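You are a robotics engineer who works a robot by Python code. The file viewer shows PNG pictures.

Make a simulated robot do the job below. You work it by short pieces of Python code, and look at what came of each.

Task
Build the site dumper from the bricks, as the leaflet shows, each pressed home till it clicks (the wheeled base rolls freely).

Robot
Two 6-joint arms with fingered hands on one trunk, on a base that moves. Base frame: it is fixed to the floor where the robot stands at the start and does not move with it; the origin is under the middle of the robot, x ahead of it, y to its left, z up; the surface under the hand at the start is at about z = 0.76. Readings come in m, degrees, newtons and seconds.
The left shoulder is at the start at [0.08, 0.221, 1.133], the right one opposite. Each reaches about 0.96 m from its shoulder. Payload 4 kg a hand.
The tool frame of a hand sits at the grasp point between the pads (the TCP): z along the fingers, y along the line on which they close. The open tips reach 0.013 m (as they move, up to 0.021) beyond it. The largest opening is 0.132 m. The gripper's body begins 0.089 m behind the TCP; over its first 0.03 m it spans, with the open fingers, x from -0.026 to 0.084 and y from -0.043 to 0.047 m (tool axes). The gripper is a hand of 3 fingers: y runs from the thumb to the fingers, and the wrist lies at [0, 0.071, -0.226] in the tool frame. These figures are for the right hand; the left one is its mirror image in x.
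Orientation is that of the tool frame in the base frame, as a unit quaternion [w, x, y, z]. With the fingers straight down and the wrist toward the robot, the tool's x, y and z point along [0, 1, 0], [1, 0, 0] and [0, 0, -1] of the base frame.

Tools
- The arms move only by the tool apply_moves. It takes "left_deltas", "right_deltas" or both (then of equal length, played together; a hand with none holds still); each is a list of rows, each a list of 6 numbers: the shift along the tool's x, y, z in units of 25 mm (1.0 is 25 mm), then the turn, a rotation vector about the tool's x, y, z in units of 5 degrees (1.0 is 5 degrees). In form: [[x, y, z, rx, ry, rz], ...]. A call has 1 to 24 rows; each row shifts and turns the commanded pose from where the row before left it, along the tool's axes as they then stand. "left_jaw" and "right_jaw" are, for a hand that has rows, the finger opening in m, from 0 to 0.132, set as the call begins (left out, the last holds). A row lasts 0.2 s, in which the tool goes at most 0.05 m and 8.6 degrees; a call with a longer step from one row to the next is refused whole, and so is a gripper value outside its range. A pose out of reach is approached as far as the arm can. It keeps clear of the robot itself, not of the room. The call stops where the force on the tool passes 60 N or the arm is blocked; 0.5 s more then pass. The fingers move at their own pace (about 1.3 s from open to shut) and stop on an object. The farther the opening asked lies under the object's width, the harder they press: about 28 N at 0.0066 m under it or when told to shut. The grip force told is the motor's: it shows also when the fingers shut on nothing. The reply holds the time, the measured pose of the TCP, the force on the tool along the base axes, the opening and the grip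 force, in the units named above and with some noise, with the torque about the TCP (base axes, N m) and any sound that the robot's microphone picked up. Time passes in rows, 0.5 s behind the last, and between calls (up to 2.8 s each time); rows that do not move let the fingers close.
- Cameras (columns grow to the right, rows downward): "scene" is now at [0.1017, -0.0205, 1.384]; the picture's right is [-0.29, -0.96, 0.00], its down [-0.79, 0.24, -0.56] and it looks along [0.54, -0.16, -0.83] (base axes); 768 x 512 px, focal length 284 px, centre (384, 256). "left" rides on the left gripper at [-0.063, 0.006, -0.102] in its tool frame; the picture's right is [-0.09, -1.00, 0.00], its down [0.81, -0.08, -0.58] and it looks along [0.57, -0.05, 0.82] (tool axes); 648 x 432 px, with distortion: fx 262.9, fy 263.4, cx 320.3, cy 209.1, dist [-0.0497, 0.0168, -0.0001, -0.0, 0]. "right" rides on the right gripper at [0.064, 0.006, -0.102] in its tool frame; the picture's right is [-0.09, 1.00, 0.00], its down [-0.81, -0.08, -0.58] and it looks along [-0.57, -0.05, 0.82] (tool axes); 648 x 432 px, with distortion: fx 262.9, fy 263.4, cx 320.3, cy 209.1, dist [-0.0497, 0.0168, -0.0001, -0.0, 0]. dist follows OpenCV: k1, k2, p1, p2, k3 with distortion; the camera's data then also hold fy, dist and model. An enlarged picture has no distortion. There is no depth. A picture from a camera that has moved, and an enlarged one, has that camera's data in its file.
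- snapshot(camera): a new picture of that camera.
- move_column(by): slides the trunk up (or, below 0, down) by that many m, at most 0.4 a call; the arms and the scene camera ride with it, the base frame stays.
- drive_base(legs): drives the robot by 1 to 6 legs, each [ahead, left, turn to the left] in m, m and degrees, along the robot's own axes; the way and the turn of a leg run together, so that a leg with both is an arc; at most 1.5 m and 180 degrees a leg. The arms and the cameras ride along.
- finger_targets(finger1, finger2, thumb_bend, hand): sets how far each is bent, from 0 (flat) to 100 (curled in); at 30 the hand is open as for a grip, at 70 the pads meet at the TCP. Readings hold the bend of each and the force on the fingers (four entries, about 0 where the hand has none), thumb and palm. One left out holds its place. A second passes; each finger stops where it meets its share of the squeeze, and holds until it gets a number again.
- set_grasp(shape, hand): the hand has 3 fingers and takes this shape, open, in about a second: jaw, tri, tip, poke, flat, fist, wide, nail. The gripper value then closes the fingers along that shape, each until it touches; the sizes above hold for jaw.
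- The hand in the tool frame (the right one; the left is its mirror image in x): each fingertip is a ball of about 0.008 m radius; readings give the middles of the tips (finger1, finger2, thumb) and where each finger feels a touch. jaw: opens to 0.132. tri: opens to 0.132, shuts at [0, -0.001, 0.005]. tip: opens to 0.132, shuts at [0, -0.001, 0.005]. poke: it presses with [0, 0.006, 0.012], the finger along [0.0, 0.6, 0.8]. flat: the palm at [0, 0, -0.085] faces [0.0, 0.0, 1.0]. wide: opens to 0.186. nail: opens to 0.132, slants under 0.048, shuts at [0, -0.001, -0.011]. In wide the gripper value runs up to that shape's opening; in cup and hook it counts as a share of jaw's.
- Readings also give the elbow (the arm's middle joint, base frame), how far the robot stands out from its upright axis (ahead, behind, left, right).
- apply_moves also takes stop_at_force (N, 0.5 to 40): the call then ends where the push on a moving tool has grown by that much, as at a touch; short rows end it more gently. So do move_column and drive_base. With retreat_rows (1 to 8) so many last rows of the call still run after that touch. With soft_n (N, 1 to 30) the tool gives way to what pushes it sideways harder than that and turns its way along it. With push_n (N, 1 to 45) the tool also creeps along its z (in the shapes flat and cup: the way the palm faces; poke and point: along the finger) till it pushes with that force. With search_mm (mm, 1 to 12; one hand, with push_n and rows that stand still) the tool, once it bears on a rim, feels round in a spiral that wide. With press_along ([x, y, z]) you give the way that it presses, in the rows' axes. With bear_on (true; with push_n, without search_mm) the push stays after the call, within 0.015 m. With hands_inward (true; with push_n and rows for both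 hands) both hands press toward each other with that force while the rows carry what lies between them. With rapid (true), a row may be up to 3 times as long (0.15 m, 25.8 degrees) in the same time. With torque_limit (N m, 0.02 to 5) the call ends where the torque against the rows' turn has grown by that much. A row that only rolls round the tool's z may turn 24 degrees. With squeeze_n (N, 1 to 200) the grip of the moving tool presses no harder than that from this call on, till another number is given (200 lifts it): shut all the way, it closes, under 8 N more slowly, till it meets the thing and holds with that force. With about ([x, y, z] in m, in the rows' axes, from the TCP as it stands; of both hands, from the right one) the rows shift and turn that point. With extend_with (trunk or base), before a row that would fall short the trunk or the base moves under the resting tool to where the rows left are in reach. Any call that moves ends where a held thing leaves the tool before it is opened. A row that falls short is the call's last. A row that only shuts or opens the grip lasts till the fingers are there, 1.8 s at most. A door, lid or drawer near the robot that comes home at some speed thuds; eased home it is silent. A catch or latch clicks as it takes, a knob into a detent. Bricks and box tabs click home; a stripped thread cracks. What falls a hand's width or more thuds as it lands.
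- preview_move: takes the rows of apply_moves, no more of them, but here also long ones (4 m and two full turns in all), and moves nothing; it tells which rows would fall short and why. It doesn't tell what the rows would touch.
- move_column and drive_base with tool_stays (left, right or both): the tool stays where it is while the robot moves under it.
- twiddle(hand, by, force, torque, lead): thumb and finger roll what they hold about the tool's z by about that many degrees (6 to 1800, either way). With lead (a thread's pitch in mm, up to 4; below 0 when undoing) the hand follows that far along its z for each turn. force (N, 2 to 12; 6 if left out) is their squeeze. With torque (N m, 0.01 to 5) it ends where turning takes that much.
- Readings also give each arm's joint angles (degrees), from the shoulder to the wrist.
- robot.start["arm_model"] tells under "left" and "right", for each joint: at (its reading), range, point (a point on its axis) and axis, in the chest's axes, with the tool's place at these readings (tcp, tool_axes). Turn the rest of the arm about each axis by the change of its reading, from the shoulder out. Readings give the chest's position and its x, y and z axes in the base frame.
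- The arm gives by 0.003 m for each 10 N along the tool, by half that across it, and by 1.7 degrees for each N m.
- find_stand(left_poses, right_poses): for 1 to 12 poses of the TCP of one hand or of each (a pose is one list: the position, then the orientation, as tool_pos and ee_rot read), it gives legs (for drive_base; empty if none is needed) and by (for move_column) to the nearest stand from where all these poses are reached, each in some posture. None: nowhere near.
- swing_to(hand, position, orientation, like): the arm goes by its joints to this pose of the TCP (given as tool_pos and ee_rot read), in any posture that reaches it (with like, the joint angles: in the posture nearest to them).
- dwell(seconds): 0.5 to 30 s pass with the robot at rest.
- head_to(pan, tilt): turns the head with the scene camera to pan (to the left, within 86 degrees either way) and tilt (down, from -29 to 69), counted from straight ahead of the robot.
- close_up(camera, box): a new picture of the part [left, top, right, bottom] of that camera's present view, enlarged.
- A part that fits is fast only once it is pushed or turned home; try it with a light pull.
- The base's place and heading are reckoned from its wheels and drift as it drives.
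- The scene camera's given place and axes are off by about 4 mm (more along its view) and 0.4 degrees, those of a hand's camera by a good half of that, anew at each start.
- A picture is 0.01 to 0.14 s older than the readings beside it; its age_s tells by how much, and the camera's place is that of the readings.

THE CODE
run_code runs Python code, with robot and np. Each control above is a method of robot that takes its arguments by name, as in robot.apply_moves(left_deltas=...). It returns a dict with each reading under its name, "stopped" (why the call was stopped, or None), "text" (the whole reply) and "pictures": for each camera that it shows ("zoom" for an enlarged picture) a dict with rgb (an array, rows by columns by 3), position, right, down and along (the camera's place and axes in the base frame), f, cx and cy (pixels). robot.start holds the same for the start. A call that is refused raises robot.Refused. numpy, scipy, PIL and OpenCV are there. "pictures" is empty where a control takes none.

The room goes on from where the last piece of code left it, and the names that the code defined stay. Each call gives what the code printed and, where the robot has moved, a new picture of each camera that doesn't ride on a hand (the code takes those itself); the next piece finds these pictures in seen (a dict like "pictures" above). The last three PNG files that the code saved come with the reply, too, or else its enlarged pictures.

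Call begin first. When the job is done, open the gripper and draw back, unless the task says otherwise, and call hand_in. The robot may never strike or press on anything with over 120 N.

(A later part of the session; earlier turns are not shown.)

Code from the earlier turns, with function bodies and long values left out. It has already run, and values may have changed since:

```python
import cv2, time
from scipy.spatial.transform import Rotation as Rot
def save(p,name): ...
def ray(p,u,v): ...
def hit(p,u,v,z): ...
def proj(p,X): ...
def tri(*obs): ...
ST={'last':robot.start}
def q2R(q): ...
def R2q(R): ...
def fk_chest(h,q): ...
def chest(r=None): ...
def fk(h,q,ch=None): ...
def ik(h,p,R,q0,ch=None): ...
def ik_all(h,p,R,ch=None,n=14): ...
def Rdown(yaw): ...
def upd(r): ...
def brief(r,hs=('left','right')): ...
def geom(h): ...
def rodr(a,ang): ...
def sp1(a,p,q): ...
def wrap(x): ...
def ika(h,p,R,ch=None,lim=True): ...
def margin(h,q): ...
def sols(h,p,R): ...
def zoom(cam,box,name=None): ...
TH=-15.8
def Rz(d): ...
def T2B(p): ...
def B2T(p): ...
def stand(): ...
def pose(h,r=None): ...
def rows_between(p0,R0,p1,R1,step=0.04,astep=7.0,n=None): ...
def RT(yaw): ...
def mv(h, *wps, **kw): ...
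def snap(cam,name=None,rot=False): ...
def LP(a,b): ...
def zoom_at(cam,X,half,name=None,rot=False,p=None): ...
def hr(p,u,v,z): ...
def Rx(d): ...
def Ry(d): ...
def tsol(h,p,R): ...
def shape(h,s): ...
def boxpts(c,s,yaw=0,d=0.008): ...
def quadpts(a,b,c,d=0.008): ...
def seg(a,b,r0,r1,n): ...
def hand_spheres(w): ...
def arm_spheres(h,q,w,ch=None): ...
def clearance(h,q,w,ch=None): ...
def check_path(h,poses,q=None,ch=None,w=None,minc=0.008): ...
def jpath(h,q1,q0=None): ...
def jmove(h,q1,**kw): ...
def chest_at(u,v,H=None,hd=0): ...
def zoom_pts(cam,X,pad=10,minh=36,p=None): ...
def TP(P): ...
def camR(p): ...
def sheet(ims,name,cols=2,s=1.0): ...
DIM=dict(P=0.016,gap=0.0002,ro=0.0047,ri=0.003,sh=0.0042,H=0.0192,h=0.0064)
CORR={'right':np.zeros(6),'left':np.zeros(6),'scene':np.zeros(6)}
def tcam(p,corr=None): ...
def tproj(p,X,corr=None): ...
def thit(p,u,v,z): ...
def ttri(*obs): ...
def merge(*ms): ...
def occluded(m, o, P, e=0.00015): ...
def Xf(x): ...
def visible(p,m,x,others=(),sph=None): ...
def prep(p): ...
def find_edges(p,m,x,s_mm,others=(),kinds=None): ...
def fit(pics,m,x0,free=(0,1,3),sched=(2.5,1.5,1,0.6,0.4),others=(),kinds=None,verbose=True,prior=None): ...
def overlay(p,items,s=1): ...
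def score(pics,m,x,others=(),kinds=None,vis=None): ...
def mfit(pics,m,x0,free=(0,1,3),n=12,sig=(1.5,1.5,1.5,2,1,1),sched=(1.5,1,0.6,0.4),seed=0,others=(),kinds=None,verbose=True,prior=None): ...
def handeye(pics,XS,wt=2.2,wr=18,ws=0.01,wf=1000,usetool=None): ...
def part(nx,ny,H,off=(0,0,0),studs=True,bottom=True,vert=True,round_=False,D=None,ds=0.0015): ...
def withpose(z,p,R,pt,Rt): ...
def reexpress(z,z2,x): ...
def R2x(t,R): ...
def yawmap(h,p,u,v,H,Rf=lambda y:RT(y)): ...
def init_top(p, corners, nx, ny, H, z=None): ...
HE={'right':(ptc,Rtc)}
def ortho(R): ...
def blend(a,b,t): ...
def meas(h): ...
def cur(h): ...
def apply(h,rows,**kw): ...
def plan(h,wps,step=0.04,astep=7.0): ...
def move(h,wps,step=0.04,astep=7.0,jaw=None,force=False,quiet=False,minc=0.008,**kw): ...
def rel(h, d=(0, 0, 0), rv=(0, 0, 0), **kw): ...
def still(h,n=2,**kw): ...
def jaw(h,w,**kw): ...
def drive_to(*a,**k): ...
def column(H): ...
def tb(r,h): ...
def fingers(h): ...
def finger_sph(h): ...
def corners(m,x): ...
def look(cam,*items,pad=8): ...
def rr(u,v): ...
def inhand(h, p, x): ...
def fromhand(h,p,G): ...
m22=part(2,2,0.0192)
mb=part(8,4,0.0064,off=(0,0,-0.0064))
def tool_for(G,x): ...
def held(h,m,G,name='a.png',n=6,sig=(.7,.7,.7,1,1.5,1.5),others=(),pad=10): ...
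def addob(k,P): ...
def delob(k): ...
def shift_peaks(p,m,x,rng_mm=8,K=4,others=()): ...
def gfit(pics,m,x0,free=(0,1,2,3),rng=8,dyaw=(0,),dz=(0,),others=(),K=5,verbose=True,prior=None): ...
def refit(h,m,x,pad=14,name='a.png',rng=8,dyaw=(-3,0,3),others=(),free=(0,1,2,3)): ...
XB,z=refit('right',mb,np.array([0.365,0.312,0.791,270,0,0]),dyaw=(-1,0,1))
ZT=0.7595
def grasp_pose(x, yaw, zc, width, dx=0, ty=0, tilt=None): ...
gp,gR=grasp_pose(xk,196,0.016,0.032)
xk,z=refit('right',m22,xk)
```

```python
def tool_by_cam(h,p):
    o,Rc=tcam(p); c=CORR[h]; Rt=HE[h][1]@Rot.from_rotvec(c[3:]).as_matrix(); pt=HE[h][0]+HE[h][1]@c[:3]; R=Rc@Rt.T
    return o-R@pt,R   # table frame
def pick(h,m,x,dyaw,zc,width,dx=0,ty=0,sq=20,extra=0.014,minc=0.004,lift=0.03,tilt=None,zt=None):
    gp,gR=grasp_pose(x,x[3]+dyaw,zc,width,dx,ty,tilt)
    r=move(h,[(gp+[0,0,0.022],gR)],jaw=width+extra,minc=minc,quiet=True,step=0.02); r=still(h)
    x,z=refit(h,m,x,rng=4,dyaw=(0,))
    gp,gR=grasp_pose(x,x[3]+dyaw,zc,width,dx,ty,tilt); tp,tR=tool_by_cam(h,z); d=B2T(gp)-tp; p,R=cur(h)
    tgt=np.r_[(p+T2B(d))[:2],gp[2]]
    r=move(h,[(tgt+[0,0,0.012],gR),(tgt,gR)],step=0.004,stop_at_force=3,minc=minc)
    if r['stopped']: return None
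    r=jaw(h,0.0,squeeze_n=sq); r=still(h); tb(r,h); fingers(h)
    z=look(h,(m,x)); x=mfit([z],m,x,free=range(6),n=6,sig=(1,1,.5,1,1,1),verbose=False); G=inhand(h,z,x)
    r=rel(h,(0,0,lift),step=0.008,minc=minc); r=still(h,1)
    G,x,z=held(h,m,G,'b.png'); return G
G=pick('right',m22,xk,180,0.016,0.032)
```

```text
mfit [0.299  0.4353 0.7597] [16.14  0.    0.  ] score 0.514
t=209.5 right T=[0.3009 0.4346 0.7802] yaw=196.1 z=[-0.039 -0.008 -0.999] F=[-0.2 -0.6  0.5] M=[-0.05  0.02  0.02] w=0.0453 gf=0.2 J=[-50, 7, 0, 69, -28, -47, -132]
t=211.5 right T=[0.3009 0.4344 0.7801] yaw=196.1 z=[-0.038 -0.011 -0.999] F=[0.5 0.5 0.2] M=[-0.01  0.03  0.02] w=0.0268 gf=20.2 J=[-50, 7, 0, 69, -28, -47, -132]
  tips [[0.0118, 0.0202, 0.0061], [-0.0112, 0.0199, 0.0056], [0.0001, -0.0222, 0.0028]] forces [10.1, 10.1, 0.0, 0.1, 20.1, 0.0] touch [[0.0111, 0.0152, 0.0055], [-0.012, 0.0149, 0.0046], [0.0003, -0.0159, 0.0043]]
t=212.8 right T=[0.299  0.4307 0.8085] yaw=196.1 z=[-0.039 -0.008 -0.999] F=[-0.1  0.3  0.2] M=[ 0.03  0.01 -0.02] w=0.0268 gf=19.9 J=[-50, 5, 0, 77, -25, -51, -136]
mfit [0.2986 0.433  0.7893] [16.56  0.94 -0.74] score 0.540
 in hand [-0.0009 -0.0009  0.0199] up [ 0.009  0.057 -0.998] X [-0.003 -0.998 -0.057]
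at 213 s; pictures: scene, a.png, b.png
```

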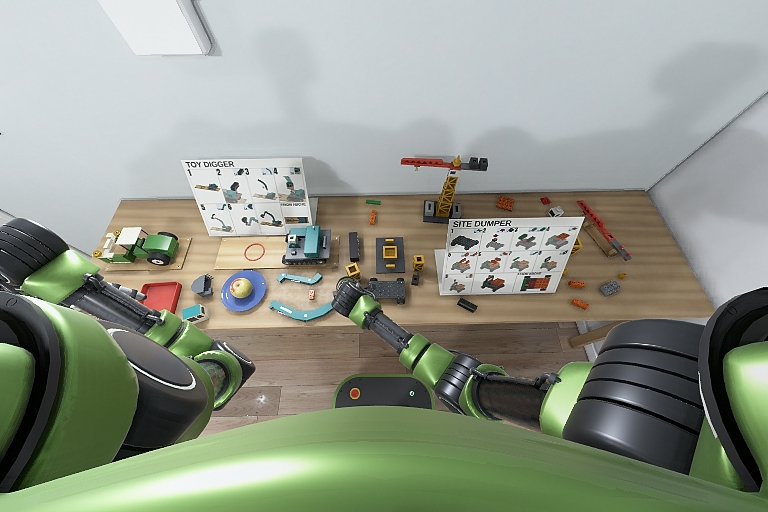

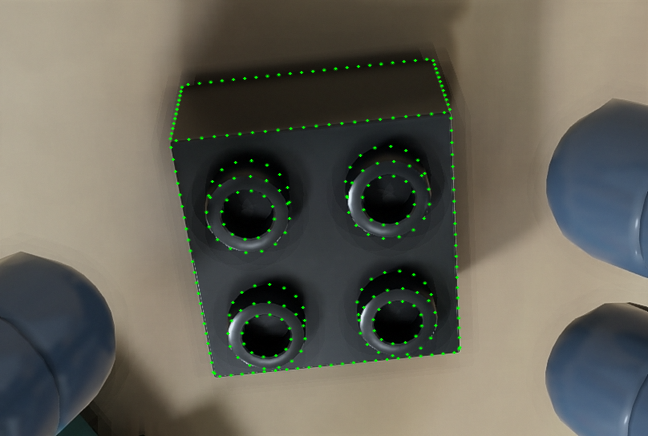

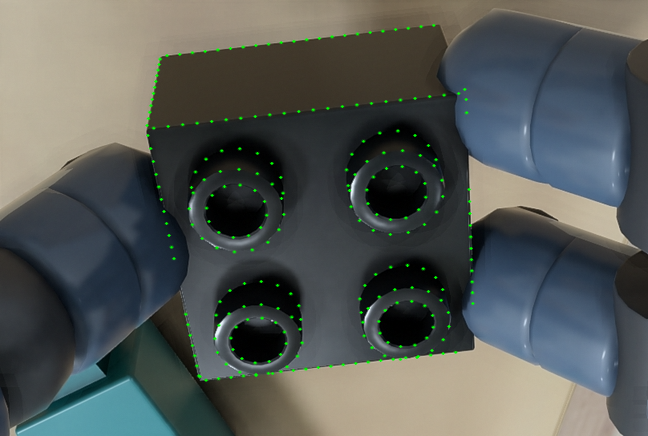

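```python
_clearance=clearance
def other(h): return 'left' if h=='right' else 'right'
def clearance(h,q,w,ch=None):
    out=_clearance(h,q,w,ch); r=ST['last']; o=other(h)
    A,_=arm_spheres(h,q,w,ch); B,_=arm_spheres(o,r[o+'_joint angles'],r[o+'_grip_width'],ch)
    d=np.linalg.norm(A[:,None,:3]-B[None,:,:3],axis=2)-A[:,None,3]-B[None,:,3]
    return sorted(out+[('other arm',(round(float(d.min()),3),''))],key=lambda kv:kv[1][0])
PP=0.016;HB=0.0192;HP=0.0064
def at(c,r_,z): return np.array([(c-3.5)*PP,(r_-1.5)*PP,z])
ASM=[mb]
def asm(): return merge(*ASM)
def seat(off,yaw=0,XB_=None):
    t,R=Xf(XB if XB_ is None else XB_); return R2x(t+R@off,R@Rz(yaw))
r=rel('right',(0,0,0.06))
r=drive_to(-0.15,0.33)
xs=seat(at(2.5,1.5,0),90); print(xs)
tp,tR=tool_for(G,xs)
r=move('right',[(tp+[0,0,0.06],tR),(tp+[0,0,0.03],tR)])
LV=(T2B((0.29,0.48,0.86)),RT(215)@Ry(25))
print(np.round(sols('left',*LV)))
r=mv('left',(0.22,0.75,1.05,RT(250)@Ry(10)),(0.28,0.55,0.92,RT(220)@Ry(22)),(0.29,0.48,0.86,LV[1]))
snap('left','a.png',rot=True); snap('right','b.png',rot=True)
```

```text
t=214.1 right T=[0.2968 0.4343 0.8707] yaw=196.1 z=[-0.039 -0.008 -0.999] F=[-0.3  0.6  0.2] M=[0.01 0.   0.  ] w=0.0268 gf=20.0 J=[-50, 4, 0, 89, -23, -61, -140]
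stand (array([-0.1499,  0.3297]), -0.3999999999999986) None
[0.3647 0.3276 0.7929 0.0641 0.     0.    ]
t=217.8 right T=[0.3655 0.3282 0.8419] yaw=180.1 z=[-0.058 -0.007 -0.998] F=[ 0.2 -0.  -0.5] M=[-0.02 -0.01 -0.04] w=0.0271 gf=20.1 J=[-30, 10, 0, 76, -22, -55, -142]
[[  -7.  -19.    0.  104.  -17.  -42. -120.]
 [  -7.  -19.    0.  104.  163.   42.   60.]]
t=221.7 left T=[0.2904 0.4809 0.8614] yaw=215.0 z=[ 0.242 -0.345 -0.907] F=[-0.1  0.4  0.3] M=[-0.01 -0.    0.01] w=0.1319 gf=0.1 J=[-7, -19, 0, 105, -17, -42, -121]
at 222 s; pictures: scene, a.png, b.png
```

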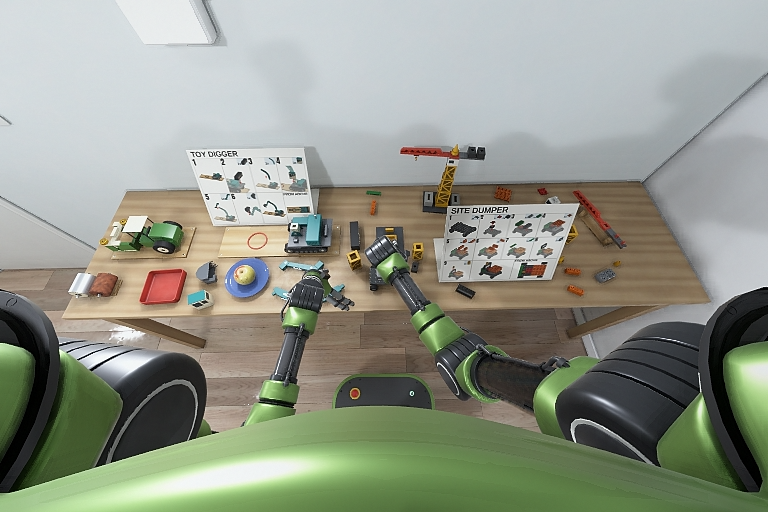

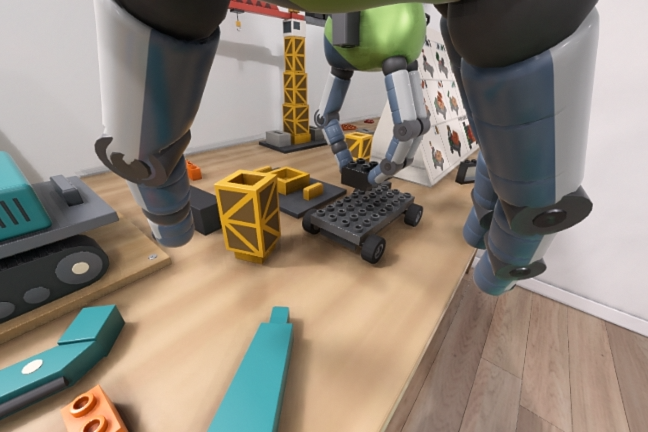

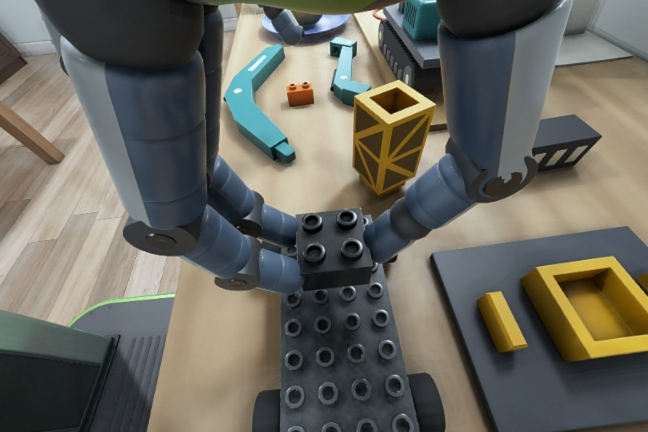

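```python
def register(p,x_seen,x_true):
    # return a copy of picture p whose camera is shifted so that a thing fitted at x_seen comes to x_true
    o,Rc=tcam(p); t1,R1=Xf(x_seen); t2,R2=Xf(x_true); D=R2@R1.T; o2=Rz(TH)@(t2+D@(o-t1)); R2c=Rz(TH)@D@Rc
    q=dict(p,position=o2,right=R2c[:,0],down=R2c[:,1],along=R2c[:,2],cam='fixed'); return q
CORR['fixed']=np.zeros(6)
PRI=[0,0,0,0,3,3]
def rel_err(x,xs):
    t,R=Xf(x); ts,Rs=Xf(xs); return t-ts,np.degrees(Rot.from_matrix(R@Rs.T).as_rotvec())
def rot180(im): return np.ascontiguousarray(im[::-1,::-1])
def measure(h,m,G,off,yaw,use2=True,rng=5,name='a.png',refitG=True):
    global XB
    A=asm(); p=snap(h); p['cam']=h; x=fromhand(h,p,G)
    za=look(h,(A,XB),(m,x),pad=6); zp=look(h,(m,x),pad=8)
    if refitG: x=mfit([zp],m,x,free=range(6),n=5,sig=(.5,.5,.7,.7,1,1),sched=(1,.6,.35),verbose=False)
    XB=gfit([za],A,np.r_[XB[:4],0,0],free=range(6),rng=rng,others=[(m,x)],prior=PRI,K=3)
    xs=seat(off,yaw); e=rel_err(x,xs); print(' one view : d mm',np.round(e[0]*1e3,2),'rot',np.round(e[1],2))
    ims=[rot180(overlay(za,[(m,x),(A,XB)]))]
    if use2:
        o=other(h); zb=look(o,(A,XB),(m,x),pad=6); zq=look(o,(m,x),pad=8)
        xb=gfit([zb],A,XB+ST.get('d2',np.zeros(6)),free=range(6),rng=rng+2,others=[(m,x)],prior=PRI,K=4); ST['d2']=np.r_[(xb-XB)[:4],0,0]
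        zb=register(zb,xb,XB); zq=register(zq,xb,XB)
        x=mfit([zp,zq],m,x,free=range(6),n=6,sig=(.4,.4,.5,.7,1,1),sched=(1,.6,.35),others=[(A,XB)],verbose=False)
        e=rel_err(x,xs); print(' two views: d mm',np.round(e[0]*1e3,2),'rot',np.round(e[1],2))
        ims=[rot180(overlay(za,[(m,x),(A,XB)])),rot180(overlay(zp,[(m,x)])),rot180(overlay(zb,[(m,x),(A,XB)])),rot180(overlay(zq,[(m,x)]))]
        ST['raw']=[rot180(k['rgb']) for k in (za,zp,zb,zq)]
    if name: sheet(ims,name,2)
    return inhand(h,zp,x),x,xs,zp
def correct(h,x,xs,zp,dz,rot=True,**kw):
    # move so that the part (now at x) comes to dz over its seat
    t,R=Xf(x); ts,Rs=Xf(xs); D=Rs@R.T if rot else np.eye(3); tp,tR=tool_by_cam(h,zp); tp2=ts+[0,0,dz]+D@(tp-t)
    return rel(h,tp2-tp,np.degrees(Rot.from_matrix(D).as_rotvec()),**kw)
r=still('right')
t0=time.time(); G,x,xs,zp=measure('right',m22,G,at(2.5,1.5,0),90,rng=7); print(time.time()-t0)
```

```text
mfit [0.3661 0.3106 0.7908] [270.03   0.01  -0.41] score 0.581
 one view : d mm [ 1.04  1.91 30.24] rot [0.28 0.64 0.37]
mfit [0.3668 0.3115 0.7914] [270.14  -0.22   0.32] score 0.521
 two views: d mm [ 1.01  0.72 31.52] rot [-0.73  0.51  0.28]
30.52860164642334
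at 222 s; pictures: scene, a.png
```

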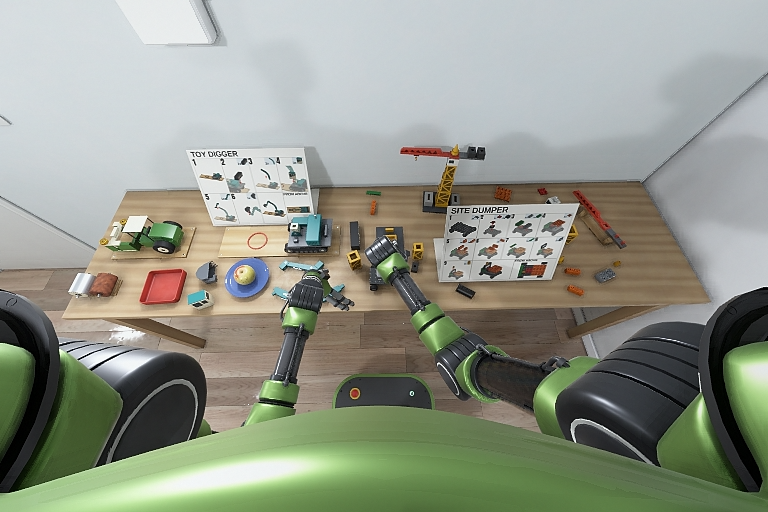

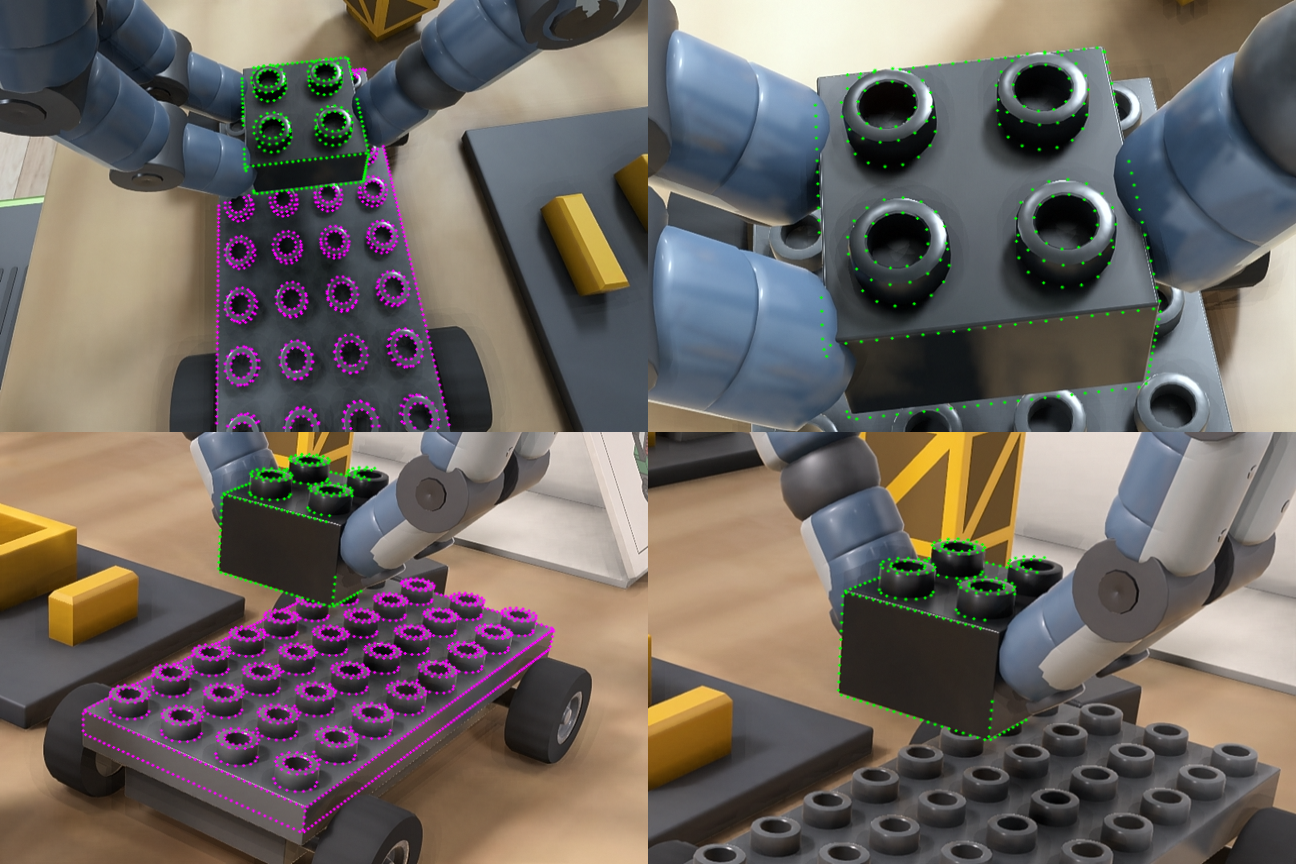

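```python
A=asm()
za=look('right',(A,XB),(m22,x),pad=6); zp=look('right',(m22,x),pad=8); zb=look('left',(A,XB),(m22,x),pad=6); zq=look('left',(m22,x),pad=8)
for gap in (0.0,0.0002,0.0004,0.0006):
  for P_ in (0.0159,0.016):
    D=dict(DIM,gap=gap,P=P_); m=part(2,2,HB,D=D); a=mfit([zp],m,x,free=range(6),n=6,sig=(.4,.6,.8,.5,.7,.7),sched=(.6,.35,.2),verbose=False)
    print(gap,P_,round(score([zp],m,a),3),np.round(a[:3]*1e3,2),np.round(a[3:],2))
a=fit([zp],m22,a,free=range(6),sched=(.5,.3,.2)); save(dict(rgb=rot180(overlay(zp,[(m22,a)],2))),'a.png')
b=mfit([za],A,XB,free=range(6),others=[(m22,a)],n=5,sig=(.3,.3,.5,.2,.5,.5),sched=(.6,.35)); save(dict(rgb=rot180(overlay(za,[(m22,a),(A,b)],2))),'b.png')
```

```text
0.0 0.0159 0.517 [367.08 328.48 821.21] [0.51 0.37 0.35]
0.0 0.016 0.524 [367.1  328.76 820.72] [0.44 0.33 0.28]
0.0002 0.0159 0.518 [367.12 328.22 821.62] [0.48 0.37 0.26]
0.0002 0.016 0.532 [367.12 328.52 821.1 ] [0.44 0.32 0.22]
0.0004 0.0159 0.509 [367.13 327.98 821.96] [0.45 0.34 0.33]
0.0004 0.016 0.525 [367.13 328.28 821.48] [0.34 0.3  0.18]
0.0006 0.0159 0.501 [367.15 327.7  822.45] [0.27 0.33 0.16]
0.0006 0.016 0.519 [367.16 328.04 821.8 ] [0.24 0.19 0.13]
fit [0.3671 0.3285 0.8211] [0.43 0.32 0.22] n [247] med mm 0.073
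mfit [0.366  0.3106 0.7909] [270.04   0.04  -0.39] score 0.581
at 222 s; pictures: a.png, b.png
```

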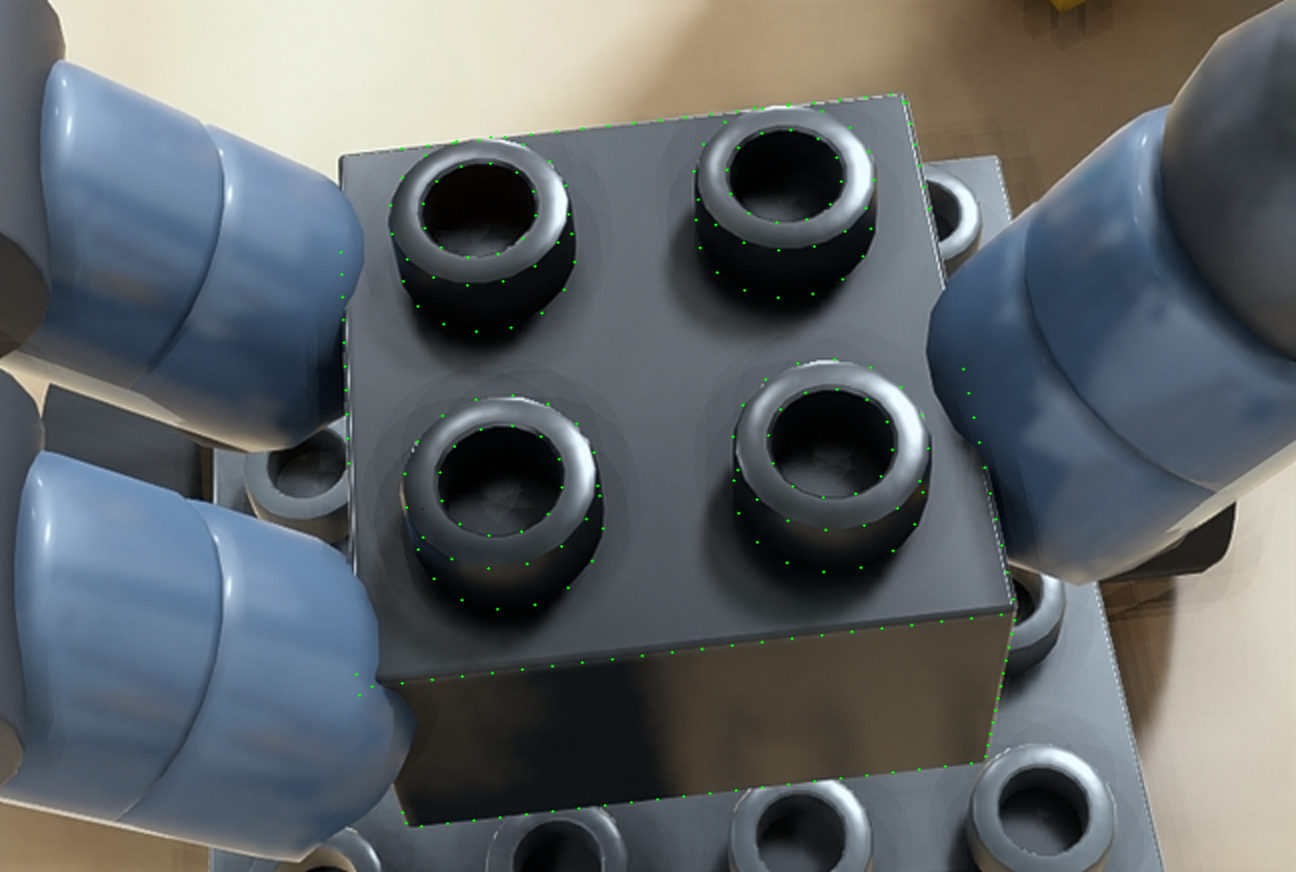

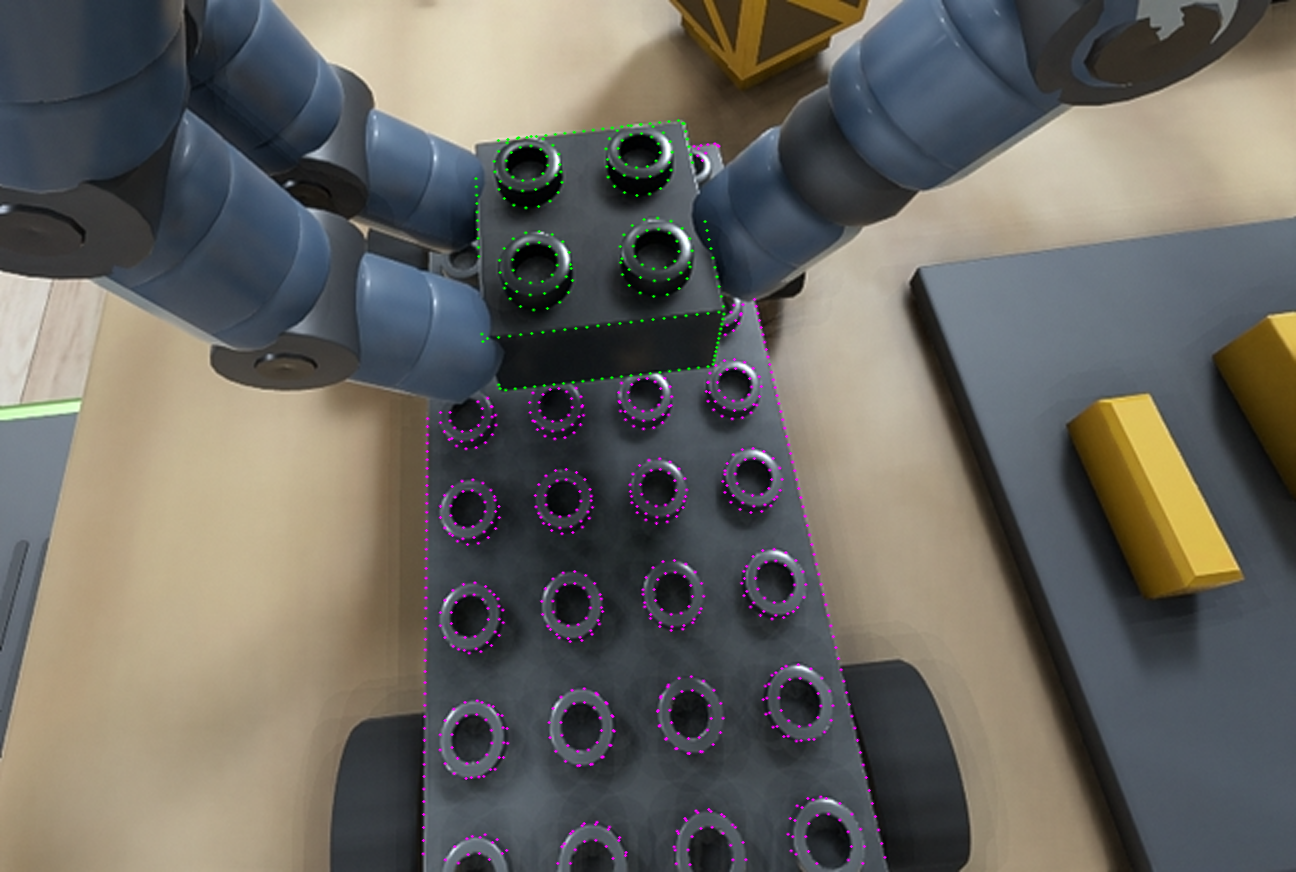

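```python
G,x,xs,zp=measure('right',m22,G,at(2.5,1.5,0),90,name=None)
r=correct('right',x,xs,zp,0.008,step=0.006); r=still('right')
G,x,xs,zp=measure('right',m22,G,at(2.5,1.5,0),90,rng=3)
```

```text
mfit [0.366  0.3106 0.7908] [270.04   0.02  -0.6 ] score 0.581
 one view : d mm [ 1.09  1.95 30.25] rot [0.3  0.81 0.38]
mfit [0.3669 0.3116 0.7914] [270.14  -0.21   0.33] score 0.521
 two views: d mm [ 0.79  0.75 31.64] rot [-0.55  1.38  0.41]
t=223.7 right T=[0.3641 0.3239 0.8196] yaw=179.7 z=[-0.03   0.003 -1.   ] F=[-0.4  0.6 -0.2] M=[0.01 0.04 0.03] w=0.0271 gf=19.8 J=[-30, 9, 0, 73, -24, -50, -139]
mfit [0.3643 0.3114 0.7919] [269.97   0.1   -0.44] score 0.584
 one view : d mm [-0.59  0.12  7.98] rot [ 0.75 -1.03 -0.17]
mfit [0.3667 0.3119 0.7916] [270.2   -0.17   0.33] score 0.419
 two views: d mm [-0.71 -0.51  8.76] rot [ 0.39 -0.98 -0.1 ]
at 224 s; pictures: scene, a.png
```

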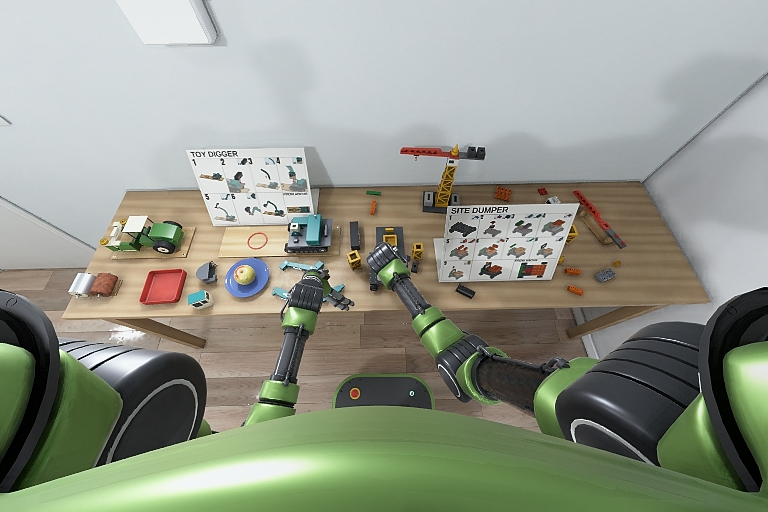

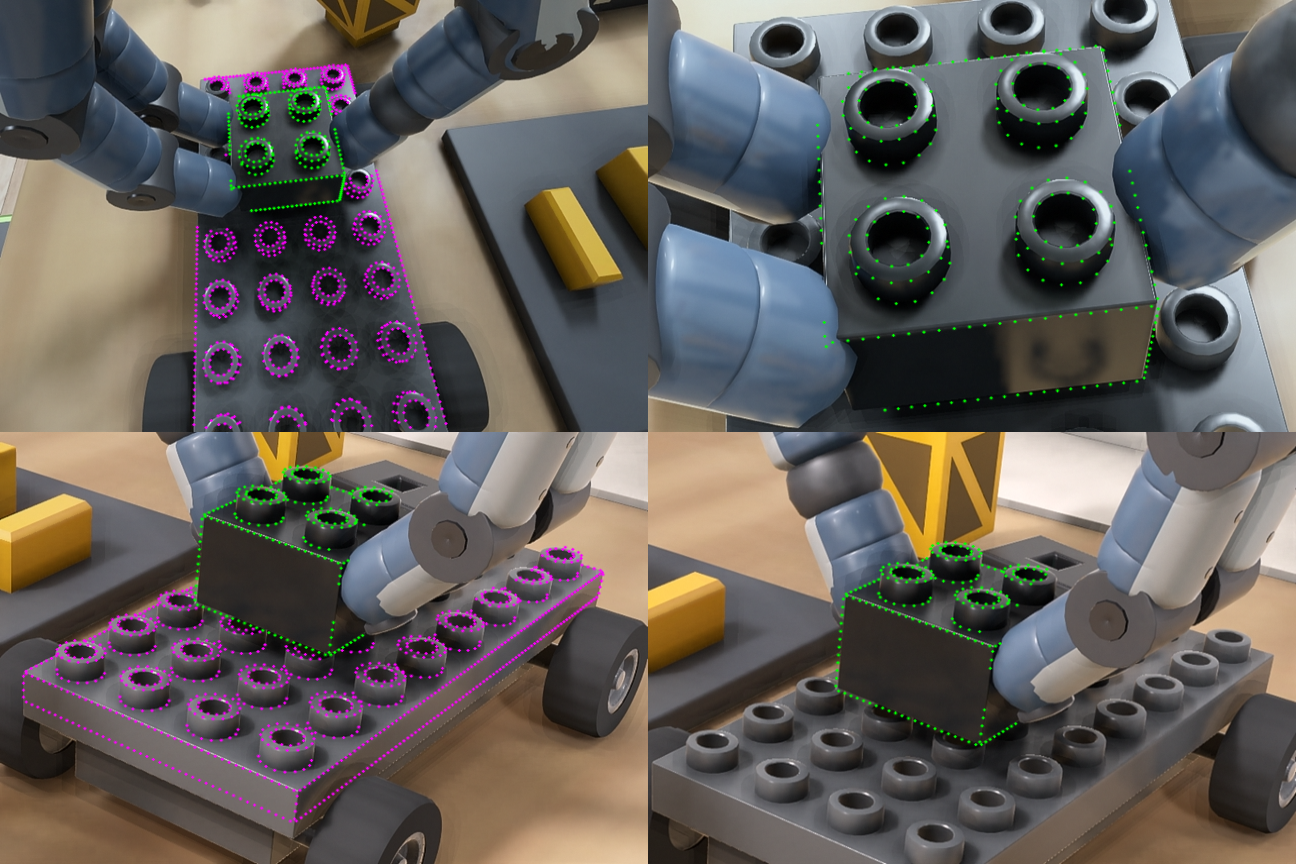

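```python
mb=part(8,4,0.0096,off=(0,0,-0.0096)); ASM=[mb]
r=rel('right',(0.0006,0.0003,-0.002),(-0.4,0.7,0)); r=still('right')
G,x,xs,zp=measure('right',m22,G,at(2.5,1.5,0),90,rng=2,name=None)
r=rel('right',(0,0,-0.009),step=0.0006,stop_at_force=3); r=still('right'); tb(r,'right'); fingers('right')
G,x,xs,zp=measure('right',m22,G,at(2.5,1.5,0),90,rng=2)
```

```text
t=224.9 right T=[0.3632 0.3255 0.8177] yaw=179.7 z=[-0.043 -0.007 -0.999] F=[-0.6  0.2  1. ] M=[ 0.02  0.03 -0.02] w=0.0266 gf=19.7 J=[-31, 10, 0, 72, -24, -51, -139]
mfit [0.3655 0.3105 0.7927] [270.1   -0.03  -0.31] score 0.583
 one view : d mm [-1.08  0.23  6.19] rot [ 0.41 -0.27 -0.2 ]
mfit [0.3664 0.3125 0.7919] [270.31  -0.18   0.35] score 0.470
 two views: d mm [-1.2  -0.35  6.97] rot [ 0.09 -0.19 -0.15]
t=227.7 right T=[0.3634 0.3263 0.8142] yaw=179.7 z=[-0.043 -0.007 -0.999] F=[-0.5  0.3 -1.6] M=[0.   0.   0.04] w=0.0266 gf=19.9 J=[-31, 10, 0, 71, -24, -50, -139] >> stopped in row 9 (right hand): the force on the tool changed by as much as was asked; the commanded pose now lies on the row's line, as far along as the tool got
t=228.4 right T=[0.364  0.3261 0.8152] yaw=179.7 z=[-0.043 -0.007 -0.999] F=[ 0.1 -0.4 -0.1] M=[0.   0.   0.01] w=0.0266 gf=20.2 J=[-31, 10, 0, 71, -24, -50, -139]
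  tips [[0.0118, 0.0202, 0.0061], [-0.0112, 0.0199, 0.0056], [0.0, -0.024, 0.0035]] forces [10.4, 10.1, 0.0, 0.1, 20.1, 0.1] touch [[0.0124, 0.0149, 0.0049], [-0.0117, 0.0148, 0.0054], [0.0002, -0.0168, 0.0035]]
mfit [0.3645 0.3112 0.7927] [269.6    0.15  -0.33] score 0.585
 one view : d mm [0.05 0.85 3.18] rot [ 0.45 -0.1   0.37]
mfit [0.3655 0.3124 0.7919] [269.8   -0.15   0.37] score 0.476
 two views: d mm [-0.04  0.39  3.93] rot [ 0.31 -0.04  0.41]
at 228 s; pictures: scene, a.png
```

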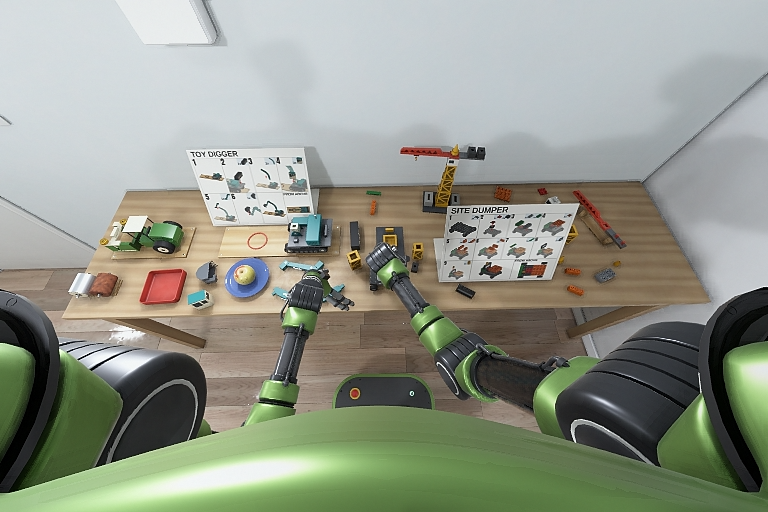

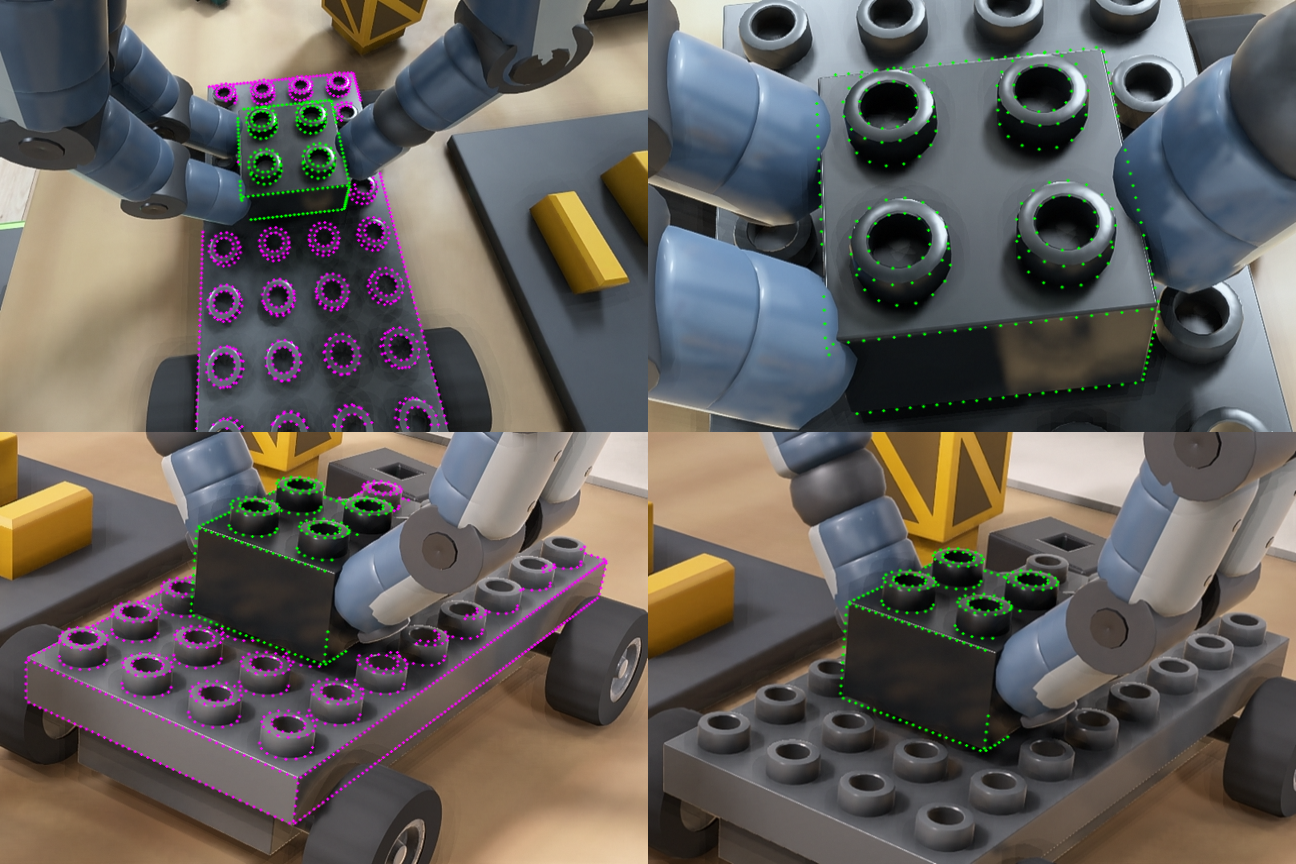

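```python
def press_steps(h,n=14,d=0.001,fmax=35,**kw):
    for i in range(n):
        p,R=cur(h); row=list(map(float,np.r_[R.T@np.array([0,0,-d])/0.025,0,0,0]))
        r=apply(h,[row,[0]*6,[0]*6],**kw); tb(r,h); print('    mean F',np.round(B2T(r.get(h+'_mean force',[0,0,0])),1),'touch',r.get(h+'_touch'))
        if 'click' in r['text'].lower() or r[h+'_contact_force'][2]>fmax or r['stopped']: break
    return r
r=jaw('right',0.0,squeeze_n=28)
r=press_steps('right',10,0.001,20)
```

```text
t=230.3 right T=[0.3654 0.326  0.8141] yaw=179.6 z=[-0.042 -0.003 -0.999] F=[-0.8  0.5  2.2] M=[-0.01 -0.   -0.03] w=0.027 gf=27.3 J=[-31, 10, 0, 71, -24, -50, -138]
    mean F [-0.2 -0.2  1.1] touch [[0.0125, 0.0155, 0.0047], [-0.0117, 0.0145, 0.005], [-0.0006, -0.0172, 0.004]]
t=231.1 right T=[0.3655 0.326  0.8136] yaw=179.6 z=[-0.042 -0.003 -0.999] F=[-1.2 -0.   5.7] M=[ 0.    0.   -0.02] w=0.0274 gf=28.2 J=[-31, 10, 0, 71, -25, -50, -138]
    mean F [-0.9  0.1  4.9] touch [[0.0118, 0.0145, 0.0046], [-0.0117, 0.0149, 0.005], [-0.0002, -0.0169, 0.0042]]
t=231.8 right T=[0.3637 0.3262 0.8135] yaw=179.6 z=[-0.041 -0.004 -0.999] F=[-0.5 -0.8  5.7] M=[-0.01 -0.   -0.06] w=0.0274 gf=27.5 J=[-31, 10, 0, 71, -25, -50, -138]
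    mean F [ 0.3 -0.3  6. ] touch [[0.0114, 0.0143, 0.005], [-0.0114, 0.0154, 0.0053], [-0.0001, -0.0168, 0.0038]]
t=232.5 right T=[0.3637 0.3263 0.8133] yaw=179.5 z=[-0.039 -0.005 -0.999] F=[ 0.5 -0.8  7.9] M=[ 0.05 -0.04 -0.02] w=0.0275 gf=28.5 J=[-31, 10, 0, 71, -25, -50, -138]
    mean F [ 0.5 -0.3  7.6] touch [[0.0121, 0.0148, 0.0038], [-0.0118, 0.0147, 0.005], [0.0, -0.017, 0.0033]]
t=233.2 right T=[0.364  0.3277 0.8127] yaw=179.5 z=[-0.039 -0.005 -0.999] F=[-2.5 -0.9 10.5] M=[ 0.02  0.02 -0.04] w=0.0277 gf=27.9 J=[-31, 10, 0, 70, -25, -50, -138]
    mean F [-1.  -0.3  9.4] touch [[0.0121, 0.0145, 0.0041], [-0.013, 0.0156, 0.005], [-0.0001, -0.0167, 0.0044]]
t=233.9 right T=[0.364  0.3281 0.8126] yaw=179.5 z=[-0.039 -0.005 -0.999] F=[-0.6 -1.  10.9] M=[ 0.03  0.05 -0.01] w=0.0278 gf=27.6 J=[-31, 10, 0, 70, -25, -50, -138]
    mean F [-1.4  0.1 10.3] touch [[0.0121, 0.0151, 0.0042], [-0.0119, 0.0152, 0.0048], [0.0002, -0.0171, 0.0037]]
t=234.6 right T=[0.3633 0.3262 0.8111] yaw=179.5 z=[-0.038 -0.006 -0.999] F=[-1.7  0.2  8.9] M=[-0.01  0.06 -0.03] w=0.0278 gf=28.0 J=[-31, 10, 0, 70, -25, -50, -138]
    mean F [-2.1  0.2  8.8] touch [[0.012, 0.0146, 0.0042], [-0.0128, 0.0151, 0.0055], [0.0005, -0.0167, 0.0027]]
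t=235.3 right T=[0.3632 0.3264 0.811 ] yaw=179.5 z=[-0.039 -0.005 -0.999] F=[-1.2  1.2  9.4] M=[ 0.02 -0.   -0.01] w=0.0278 gf=27.8 J=[-31, 10, 0, 70, -25, -49, -138]
    mean F [-1.9  0.1 10.1] touch [[0.0123, 0.0149, 0.0034], [-0.0123, 0.0148, 0.0047], [0.0002, -0.0168, 0.0038]]
t=236.0 right T=[0.3629 0.327  0.8112] yaw=179.5 z=[-0.035 -0.006 -0.999] F=[-1.   0.5 12.8] M=[ 0.01 -0.03 -0.04] w=0.0278 gf=27.7 J=[-31, 10, 0, 70, -25, -49, -138]
    mean F [-1.1 -0.1 11.6] touch [[0.012, 0.0145, 0.0036], [-0.012, 0.0149, 0.0051], [0.0005, -0.0175, 0.004]]
t=236.7 right T=[0.3631 0.3267 0.811 ] yaw=179.7 z=[-0.034 -0.005 -0.999] F=[-1.9  0.5 14.6] M=[-0.01 -0.09  0.  ] w=0.0277 gf=28.3 J=[-31, 10, 0, 70, -25, -49, -138]
    mean F [-1.8 -0.4 13.5] touch [[0.0114, 0.0151, 0.0047], [-0.0121, 0.015, 0.0055], [-0.0003, -0.0174, 0.0041]]
at 237 s; pictures: scene
```

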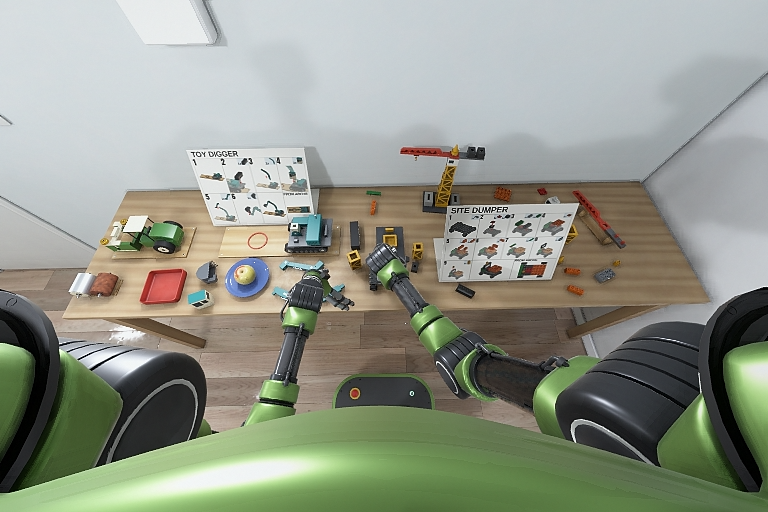

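```python
G,x,xs,zp=measure('right',m22,G,at(2.5,1.5,0),90,rng=2,name=None); sheet(ST['raw'],'a.png')
```

```text
mfit [0.3647 0.3121 0.7913] [269.39   0.14  -0.28] score 0.590
 one view : d mm [-0.    0.8  -0.22] rot [ 0.55 -0.3   0.17]
mfit [0.3656 0.3131 0.7928] [269.63  -0.14   0.27] score 0.489
 two views: d mm [-0.03  0.12  0.61] rot [ 0.1  -0.32  0.15]
at 237 s; pictures: a.png
```

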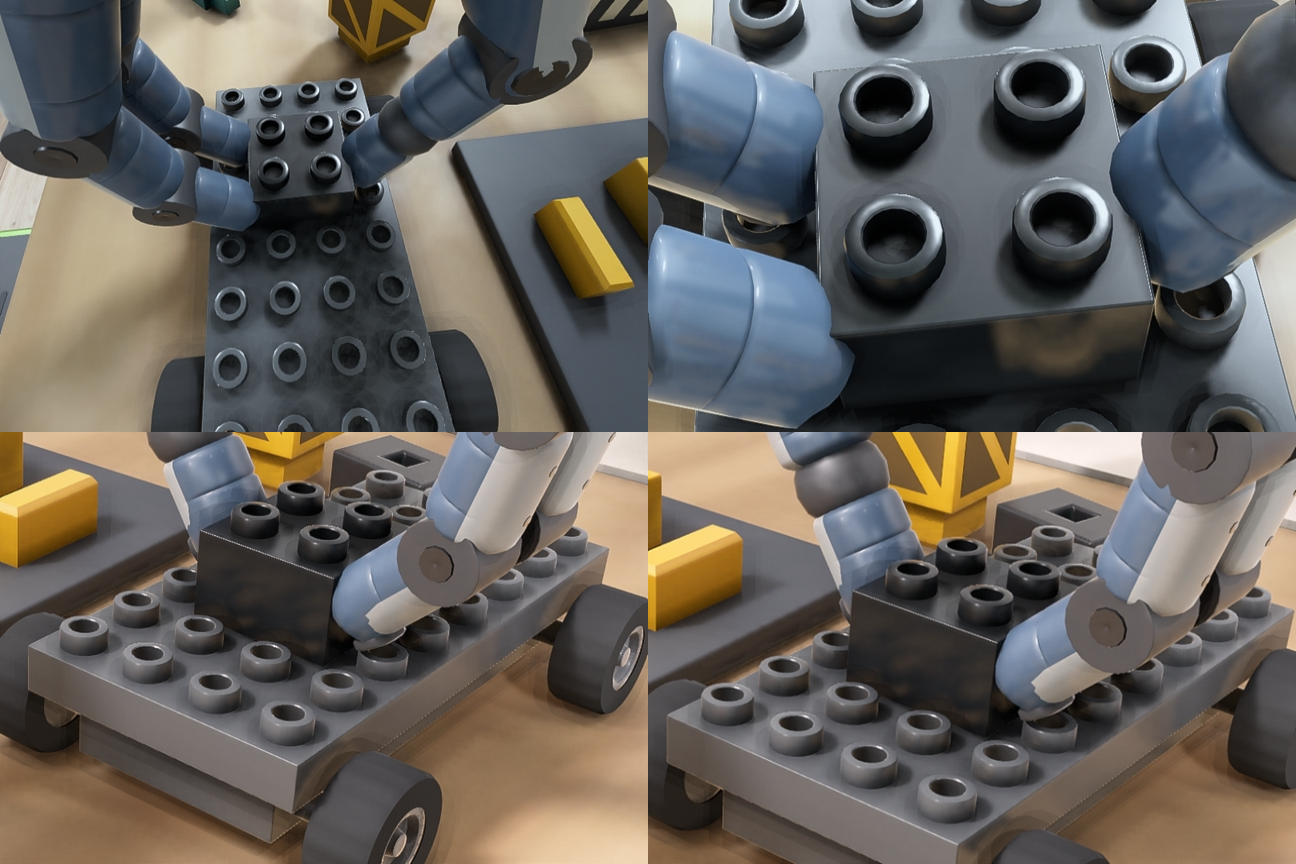

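```python
r=press_steps('right',10,0.001,28); print(r['text'])
```

```text
t=237.4 right T=[0.3632 0.3265 0.8109] yaw=179.7 z=[-0.032 -0.006 -0.999] F=[-3.7  1.2 15.6] M=[-0.03 -0.05 -0.02] w=0.0282 gf=27.8 J=[-31, 10, 0, 70, -25, -49, -138]
    mean F [-2.2 -0.2 15.8] touch [[0.012, 0.0153, 0.0045], [-0.012, 0.0158, 0.0051], [0.0007, -0.0187, 0.005]]
t=238.1 right T=[0.3651 0.3264 0.8111] yaw=179.5 z=[-0.029 -0.005 -1.   ] F=[-2.2 -0.4 17.2] M=[-0.01 -0.08 -0.02] w=0.0286 gf=28.1 J=[-31, 10, 0, 70, -25, -49, -138]
    mean F [-2.7 -0.1 17.8] touch [[0.0122, 0.016, 0.0042], [-0.0121, 0.0163, 0.0048], [0.002, -0.0165, 0.0052]]
t=239.0 right T=[0.3658 0.3289 0.8099] yaw=179.7 z=[-0.034 -0.005 -0.999] F=[-3.9  1.  20.2] M=[-0.03 -0.02  0.  ] w=0.0285 gf=28.0 J=[-31, 11, 0, 69, -25, -49, -138] >> heard: click
    mean F [-3.4 -0.3 19.8] touch [[0.012, 0.0159, 0.0046], [-0.012, 0.0168, 0.0052], [0.0006, -0.0168, 0.005]]
clock: 239.0
left_tool_pos: [0.4094, 0.384, 0.8612]
left_ee_rot: [0.125, 0.796, -0.565, 0.177]
left_contact_force: [-0.4, -0.6, 0.4]
left_mean force: [-0.31, -0.18, 0.02]
left_moment: [-0.01, 0.0, -0.02]
left_grip_width: 0.1319
left_grasp_force: 0.0
left_shape: jaw
left_bend: [30.0, 30.0, 30.0]
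left_finger forces: [0.0, 0.0, 0.0, 0.0, 0.1, 0.1]
left_fingertips: [[-0.0123, 0.0735, 0.0047], [0.0119, 0.074, 0.005], [0.0001, -0.0748, 0.0032]]
left_joint angles: [-6.8, -19.0, 0.0, 104.7, -16.4, -41.7, -121.1]
left_elbow: [0.0001, 0.5823, 1.1294]
right_tool_pos: [0.4415, 0.2169, 0.8099]
right_ee_rot: [-0.012, -0.601, 0.799, 0.012]
right_contact_force: [-3.5, 2.0, 20.2]
right_mean force: [-3.39, 0.66, 19.77]
right_moment: [-0.03, -0.01, 0.0]
right_grip_width: 0.0285
right_grasp_force: 28.0
right_shape: jaw
right_bend: [62.0, 62.0, 61.0]
right_finger forces: [17.2, 17.4, 0.1, 0.0, 36.7, 0.0]
right_fingertips: [[0.0121, 0.021, 0.0045], [-0.0123, 0.0207, 0.0049], [-0.0003, -0.0206, 0.0031]]
right_touch: [[0.012, 0.0159, 0.0046], [-0.012, 0.0168, 0.0052], [0.0006, -0.0168, 0.005]]
right_joint angles: [-30.8, 10.7, 0.0, 69.1, -25.2, -48.8, -137.6]
right_elbow: [0.0629, 0.1503, 1.1356]
right joints allow a turn about the tool's z of: [100.0, -20.0]
trunk travel left (down, up): [-0.749, 0.091]
robot x, y, heading: [-0.0546, 0.3582, -16.2]
stands out: [0.585, 0.29, 0.301, 0.318]
chest position: [-0.0568, 0.3565, 1.4973]
chest axes: [[0.9619, -0.2735, 0.0007], [0.2735, 0.9619, -0.0005], [-0.0005, 0.0007, 1.0]]
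head pan, tilt: [0.0, 62.0]
heard: click
at 239 s; pictures: scene
```

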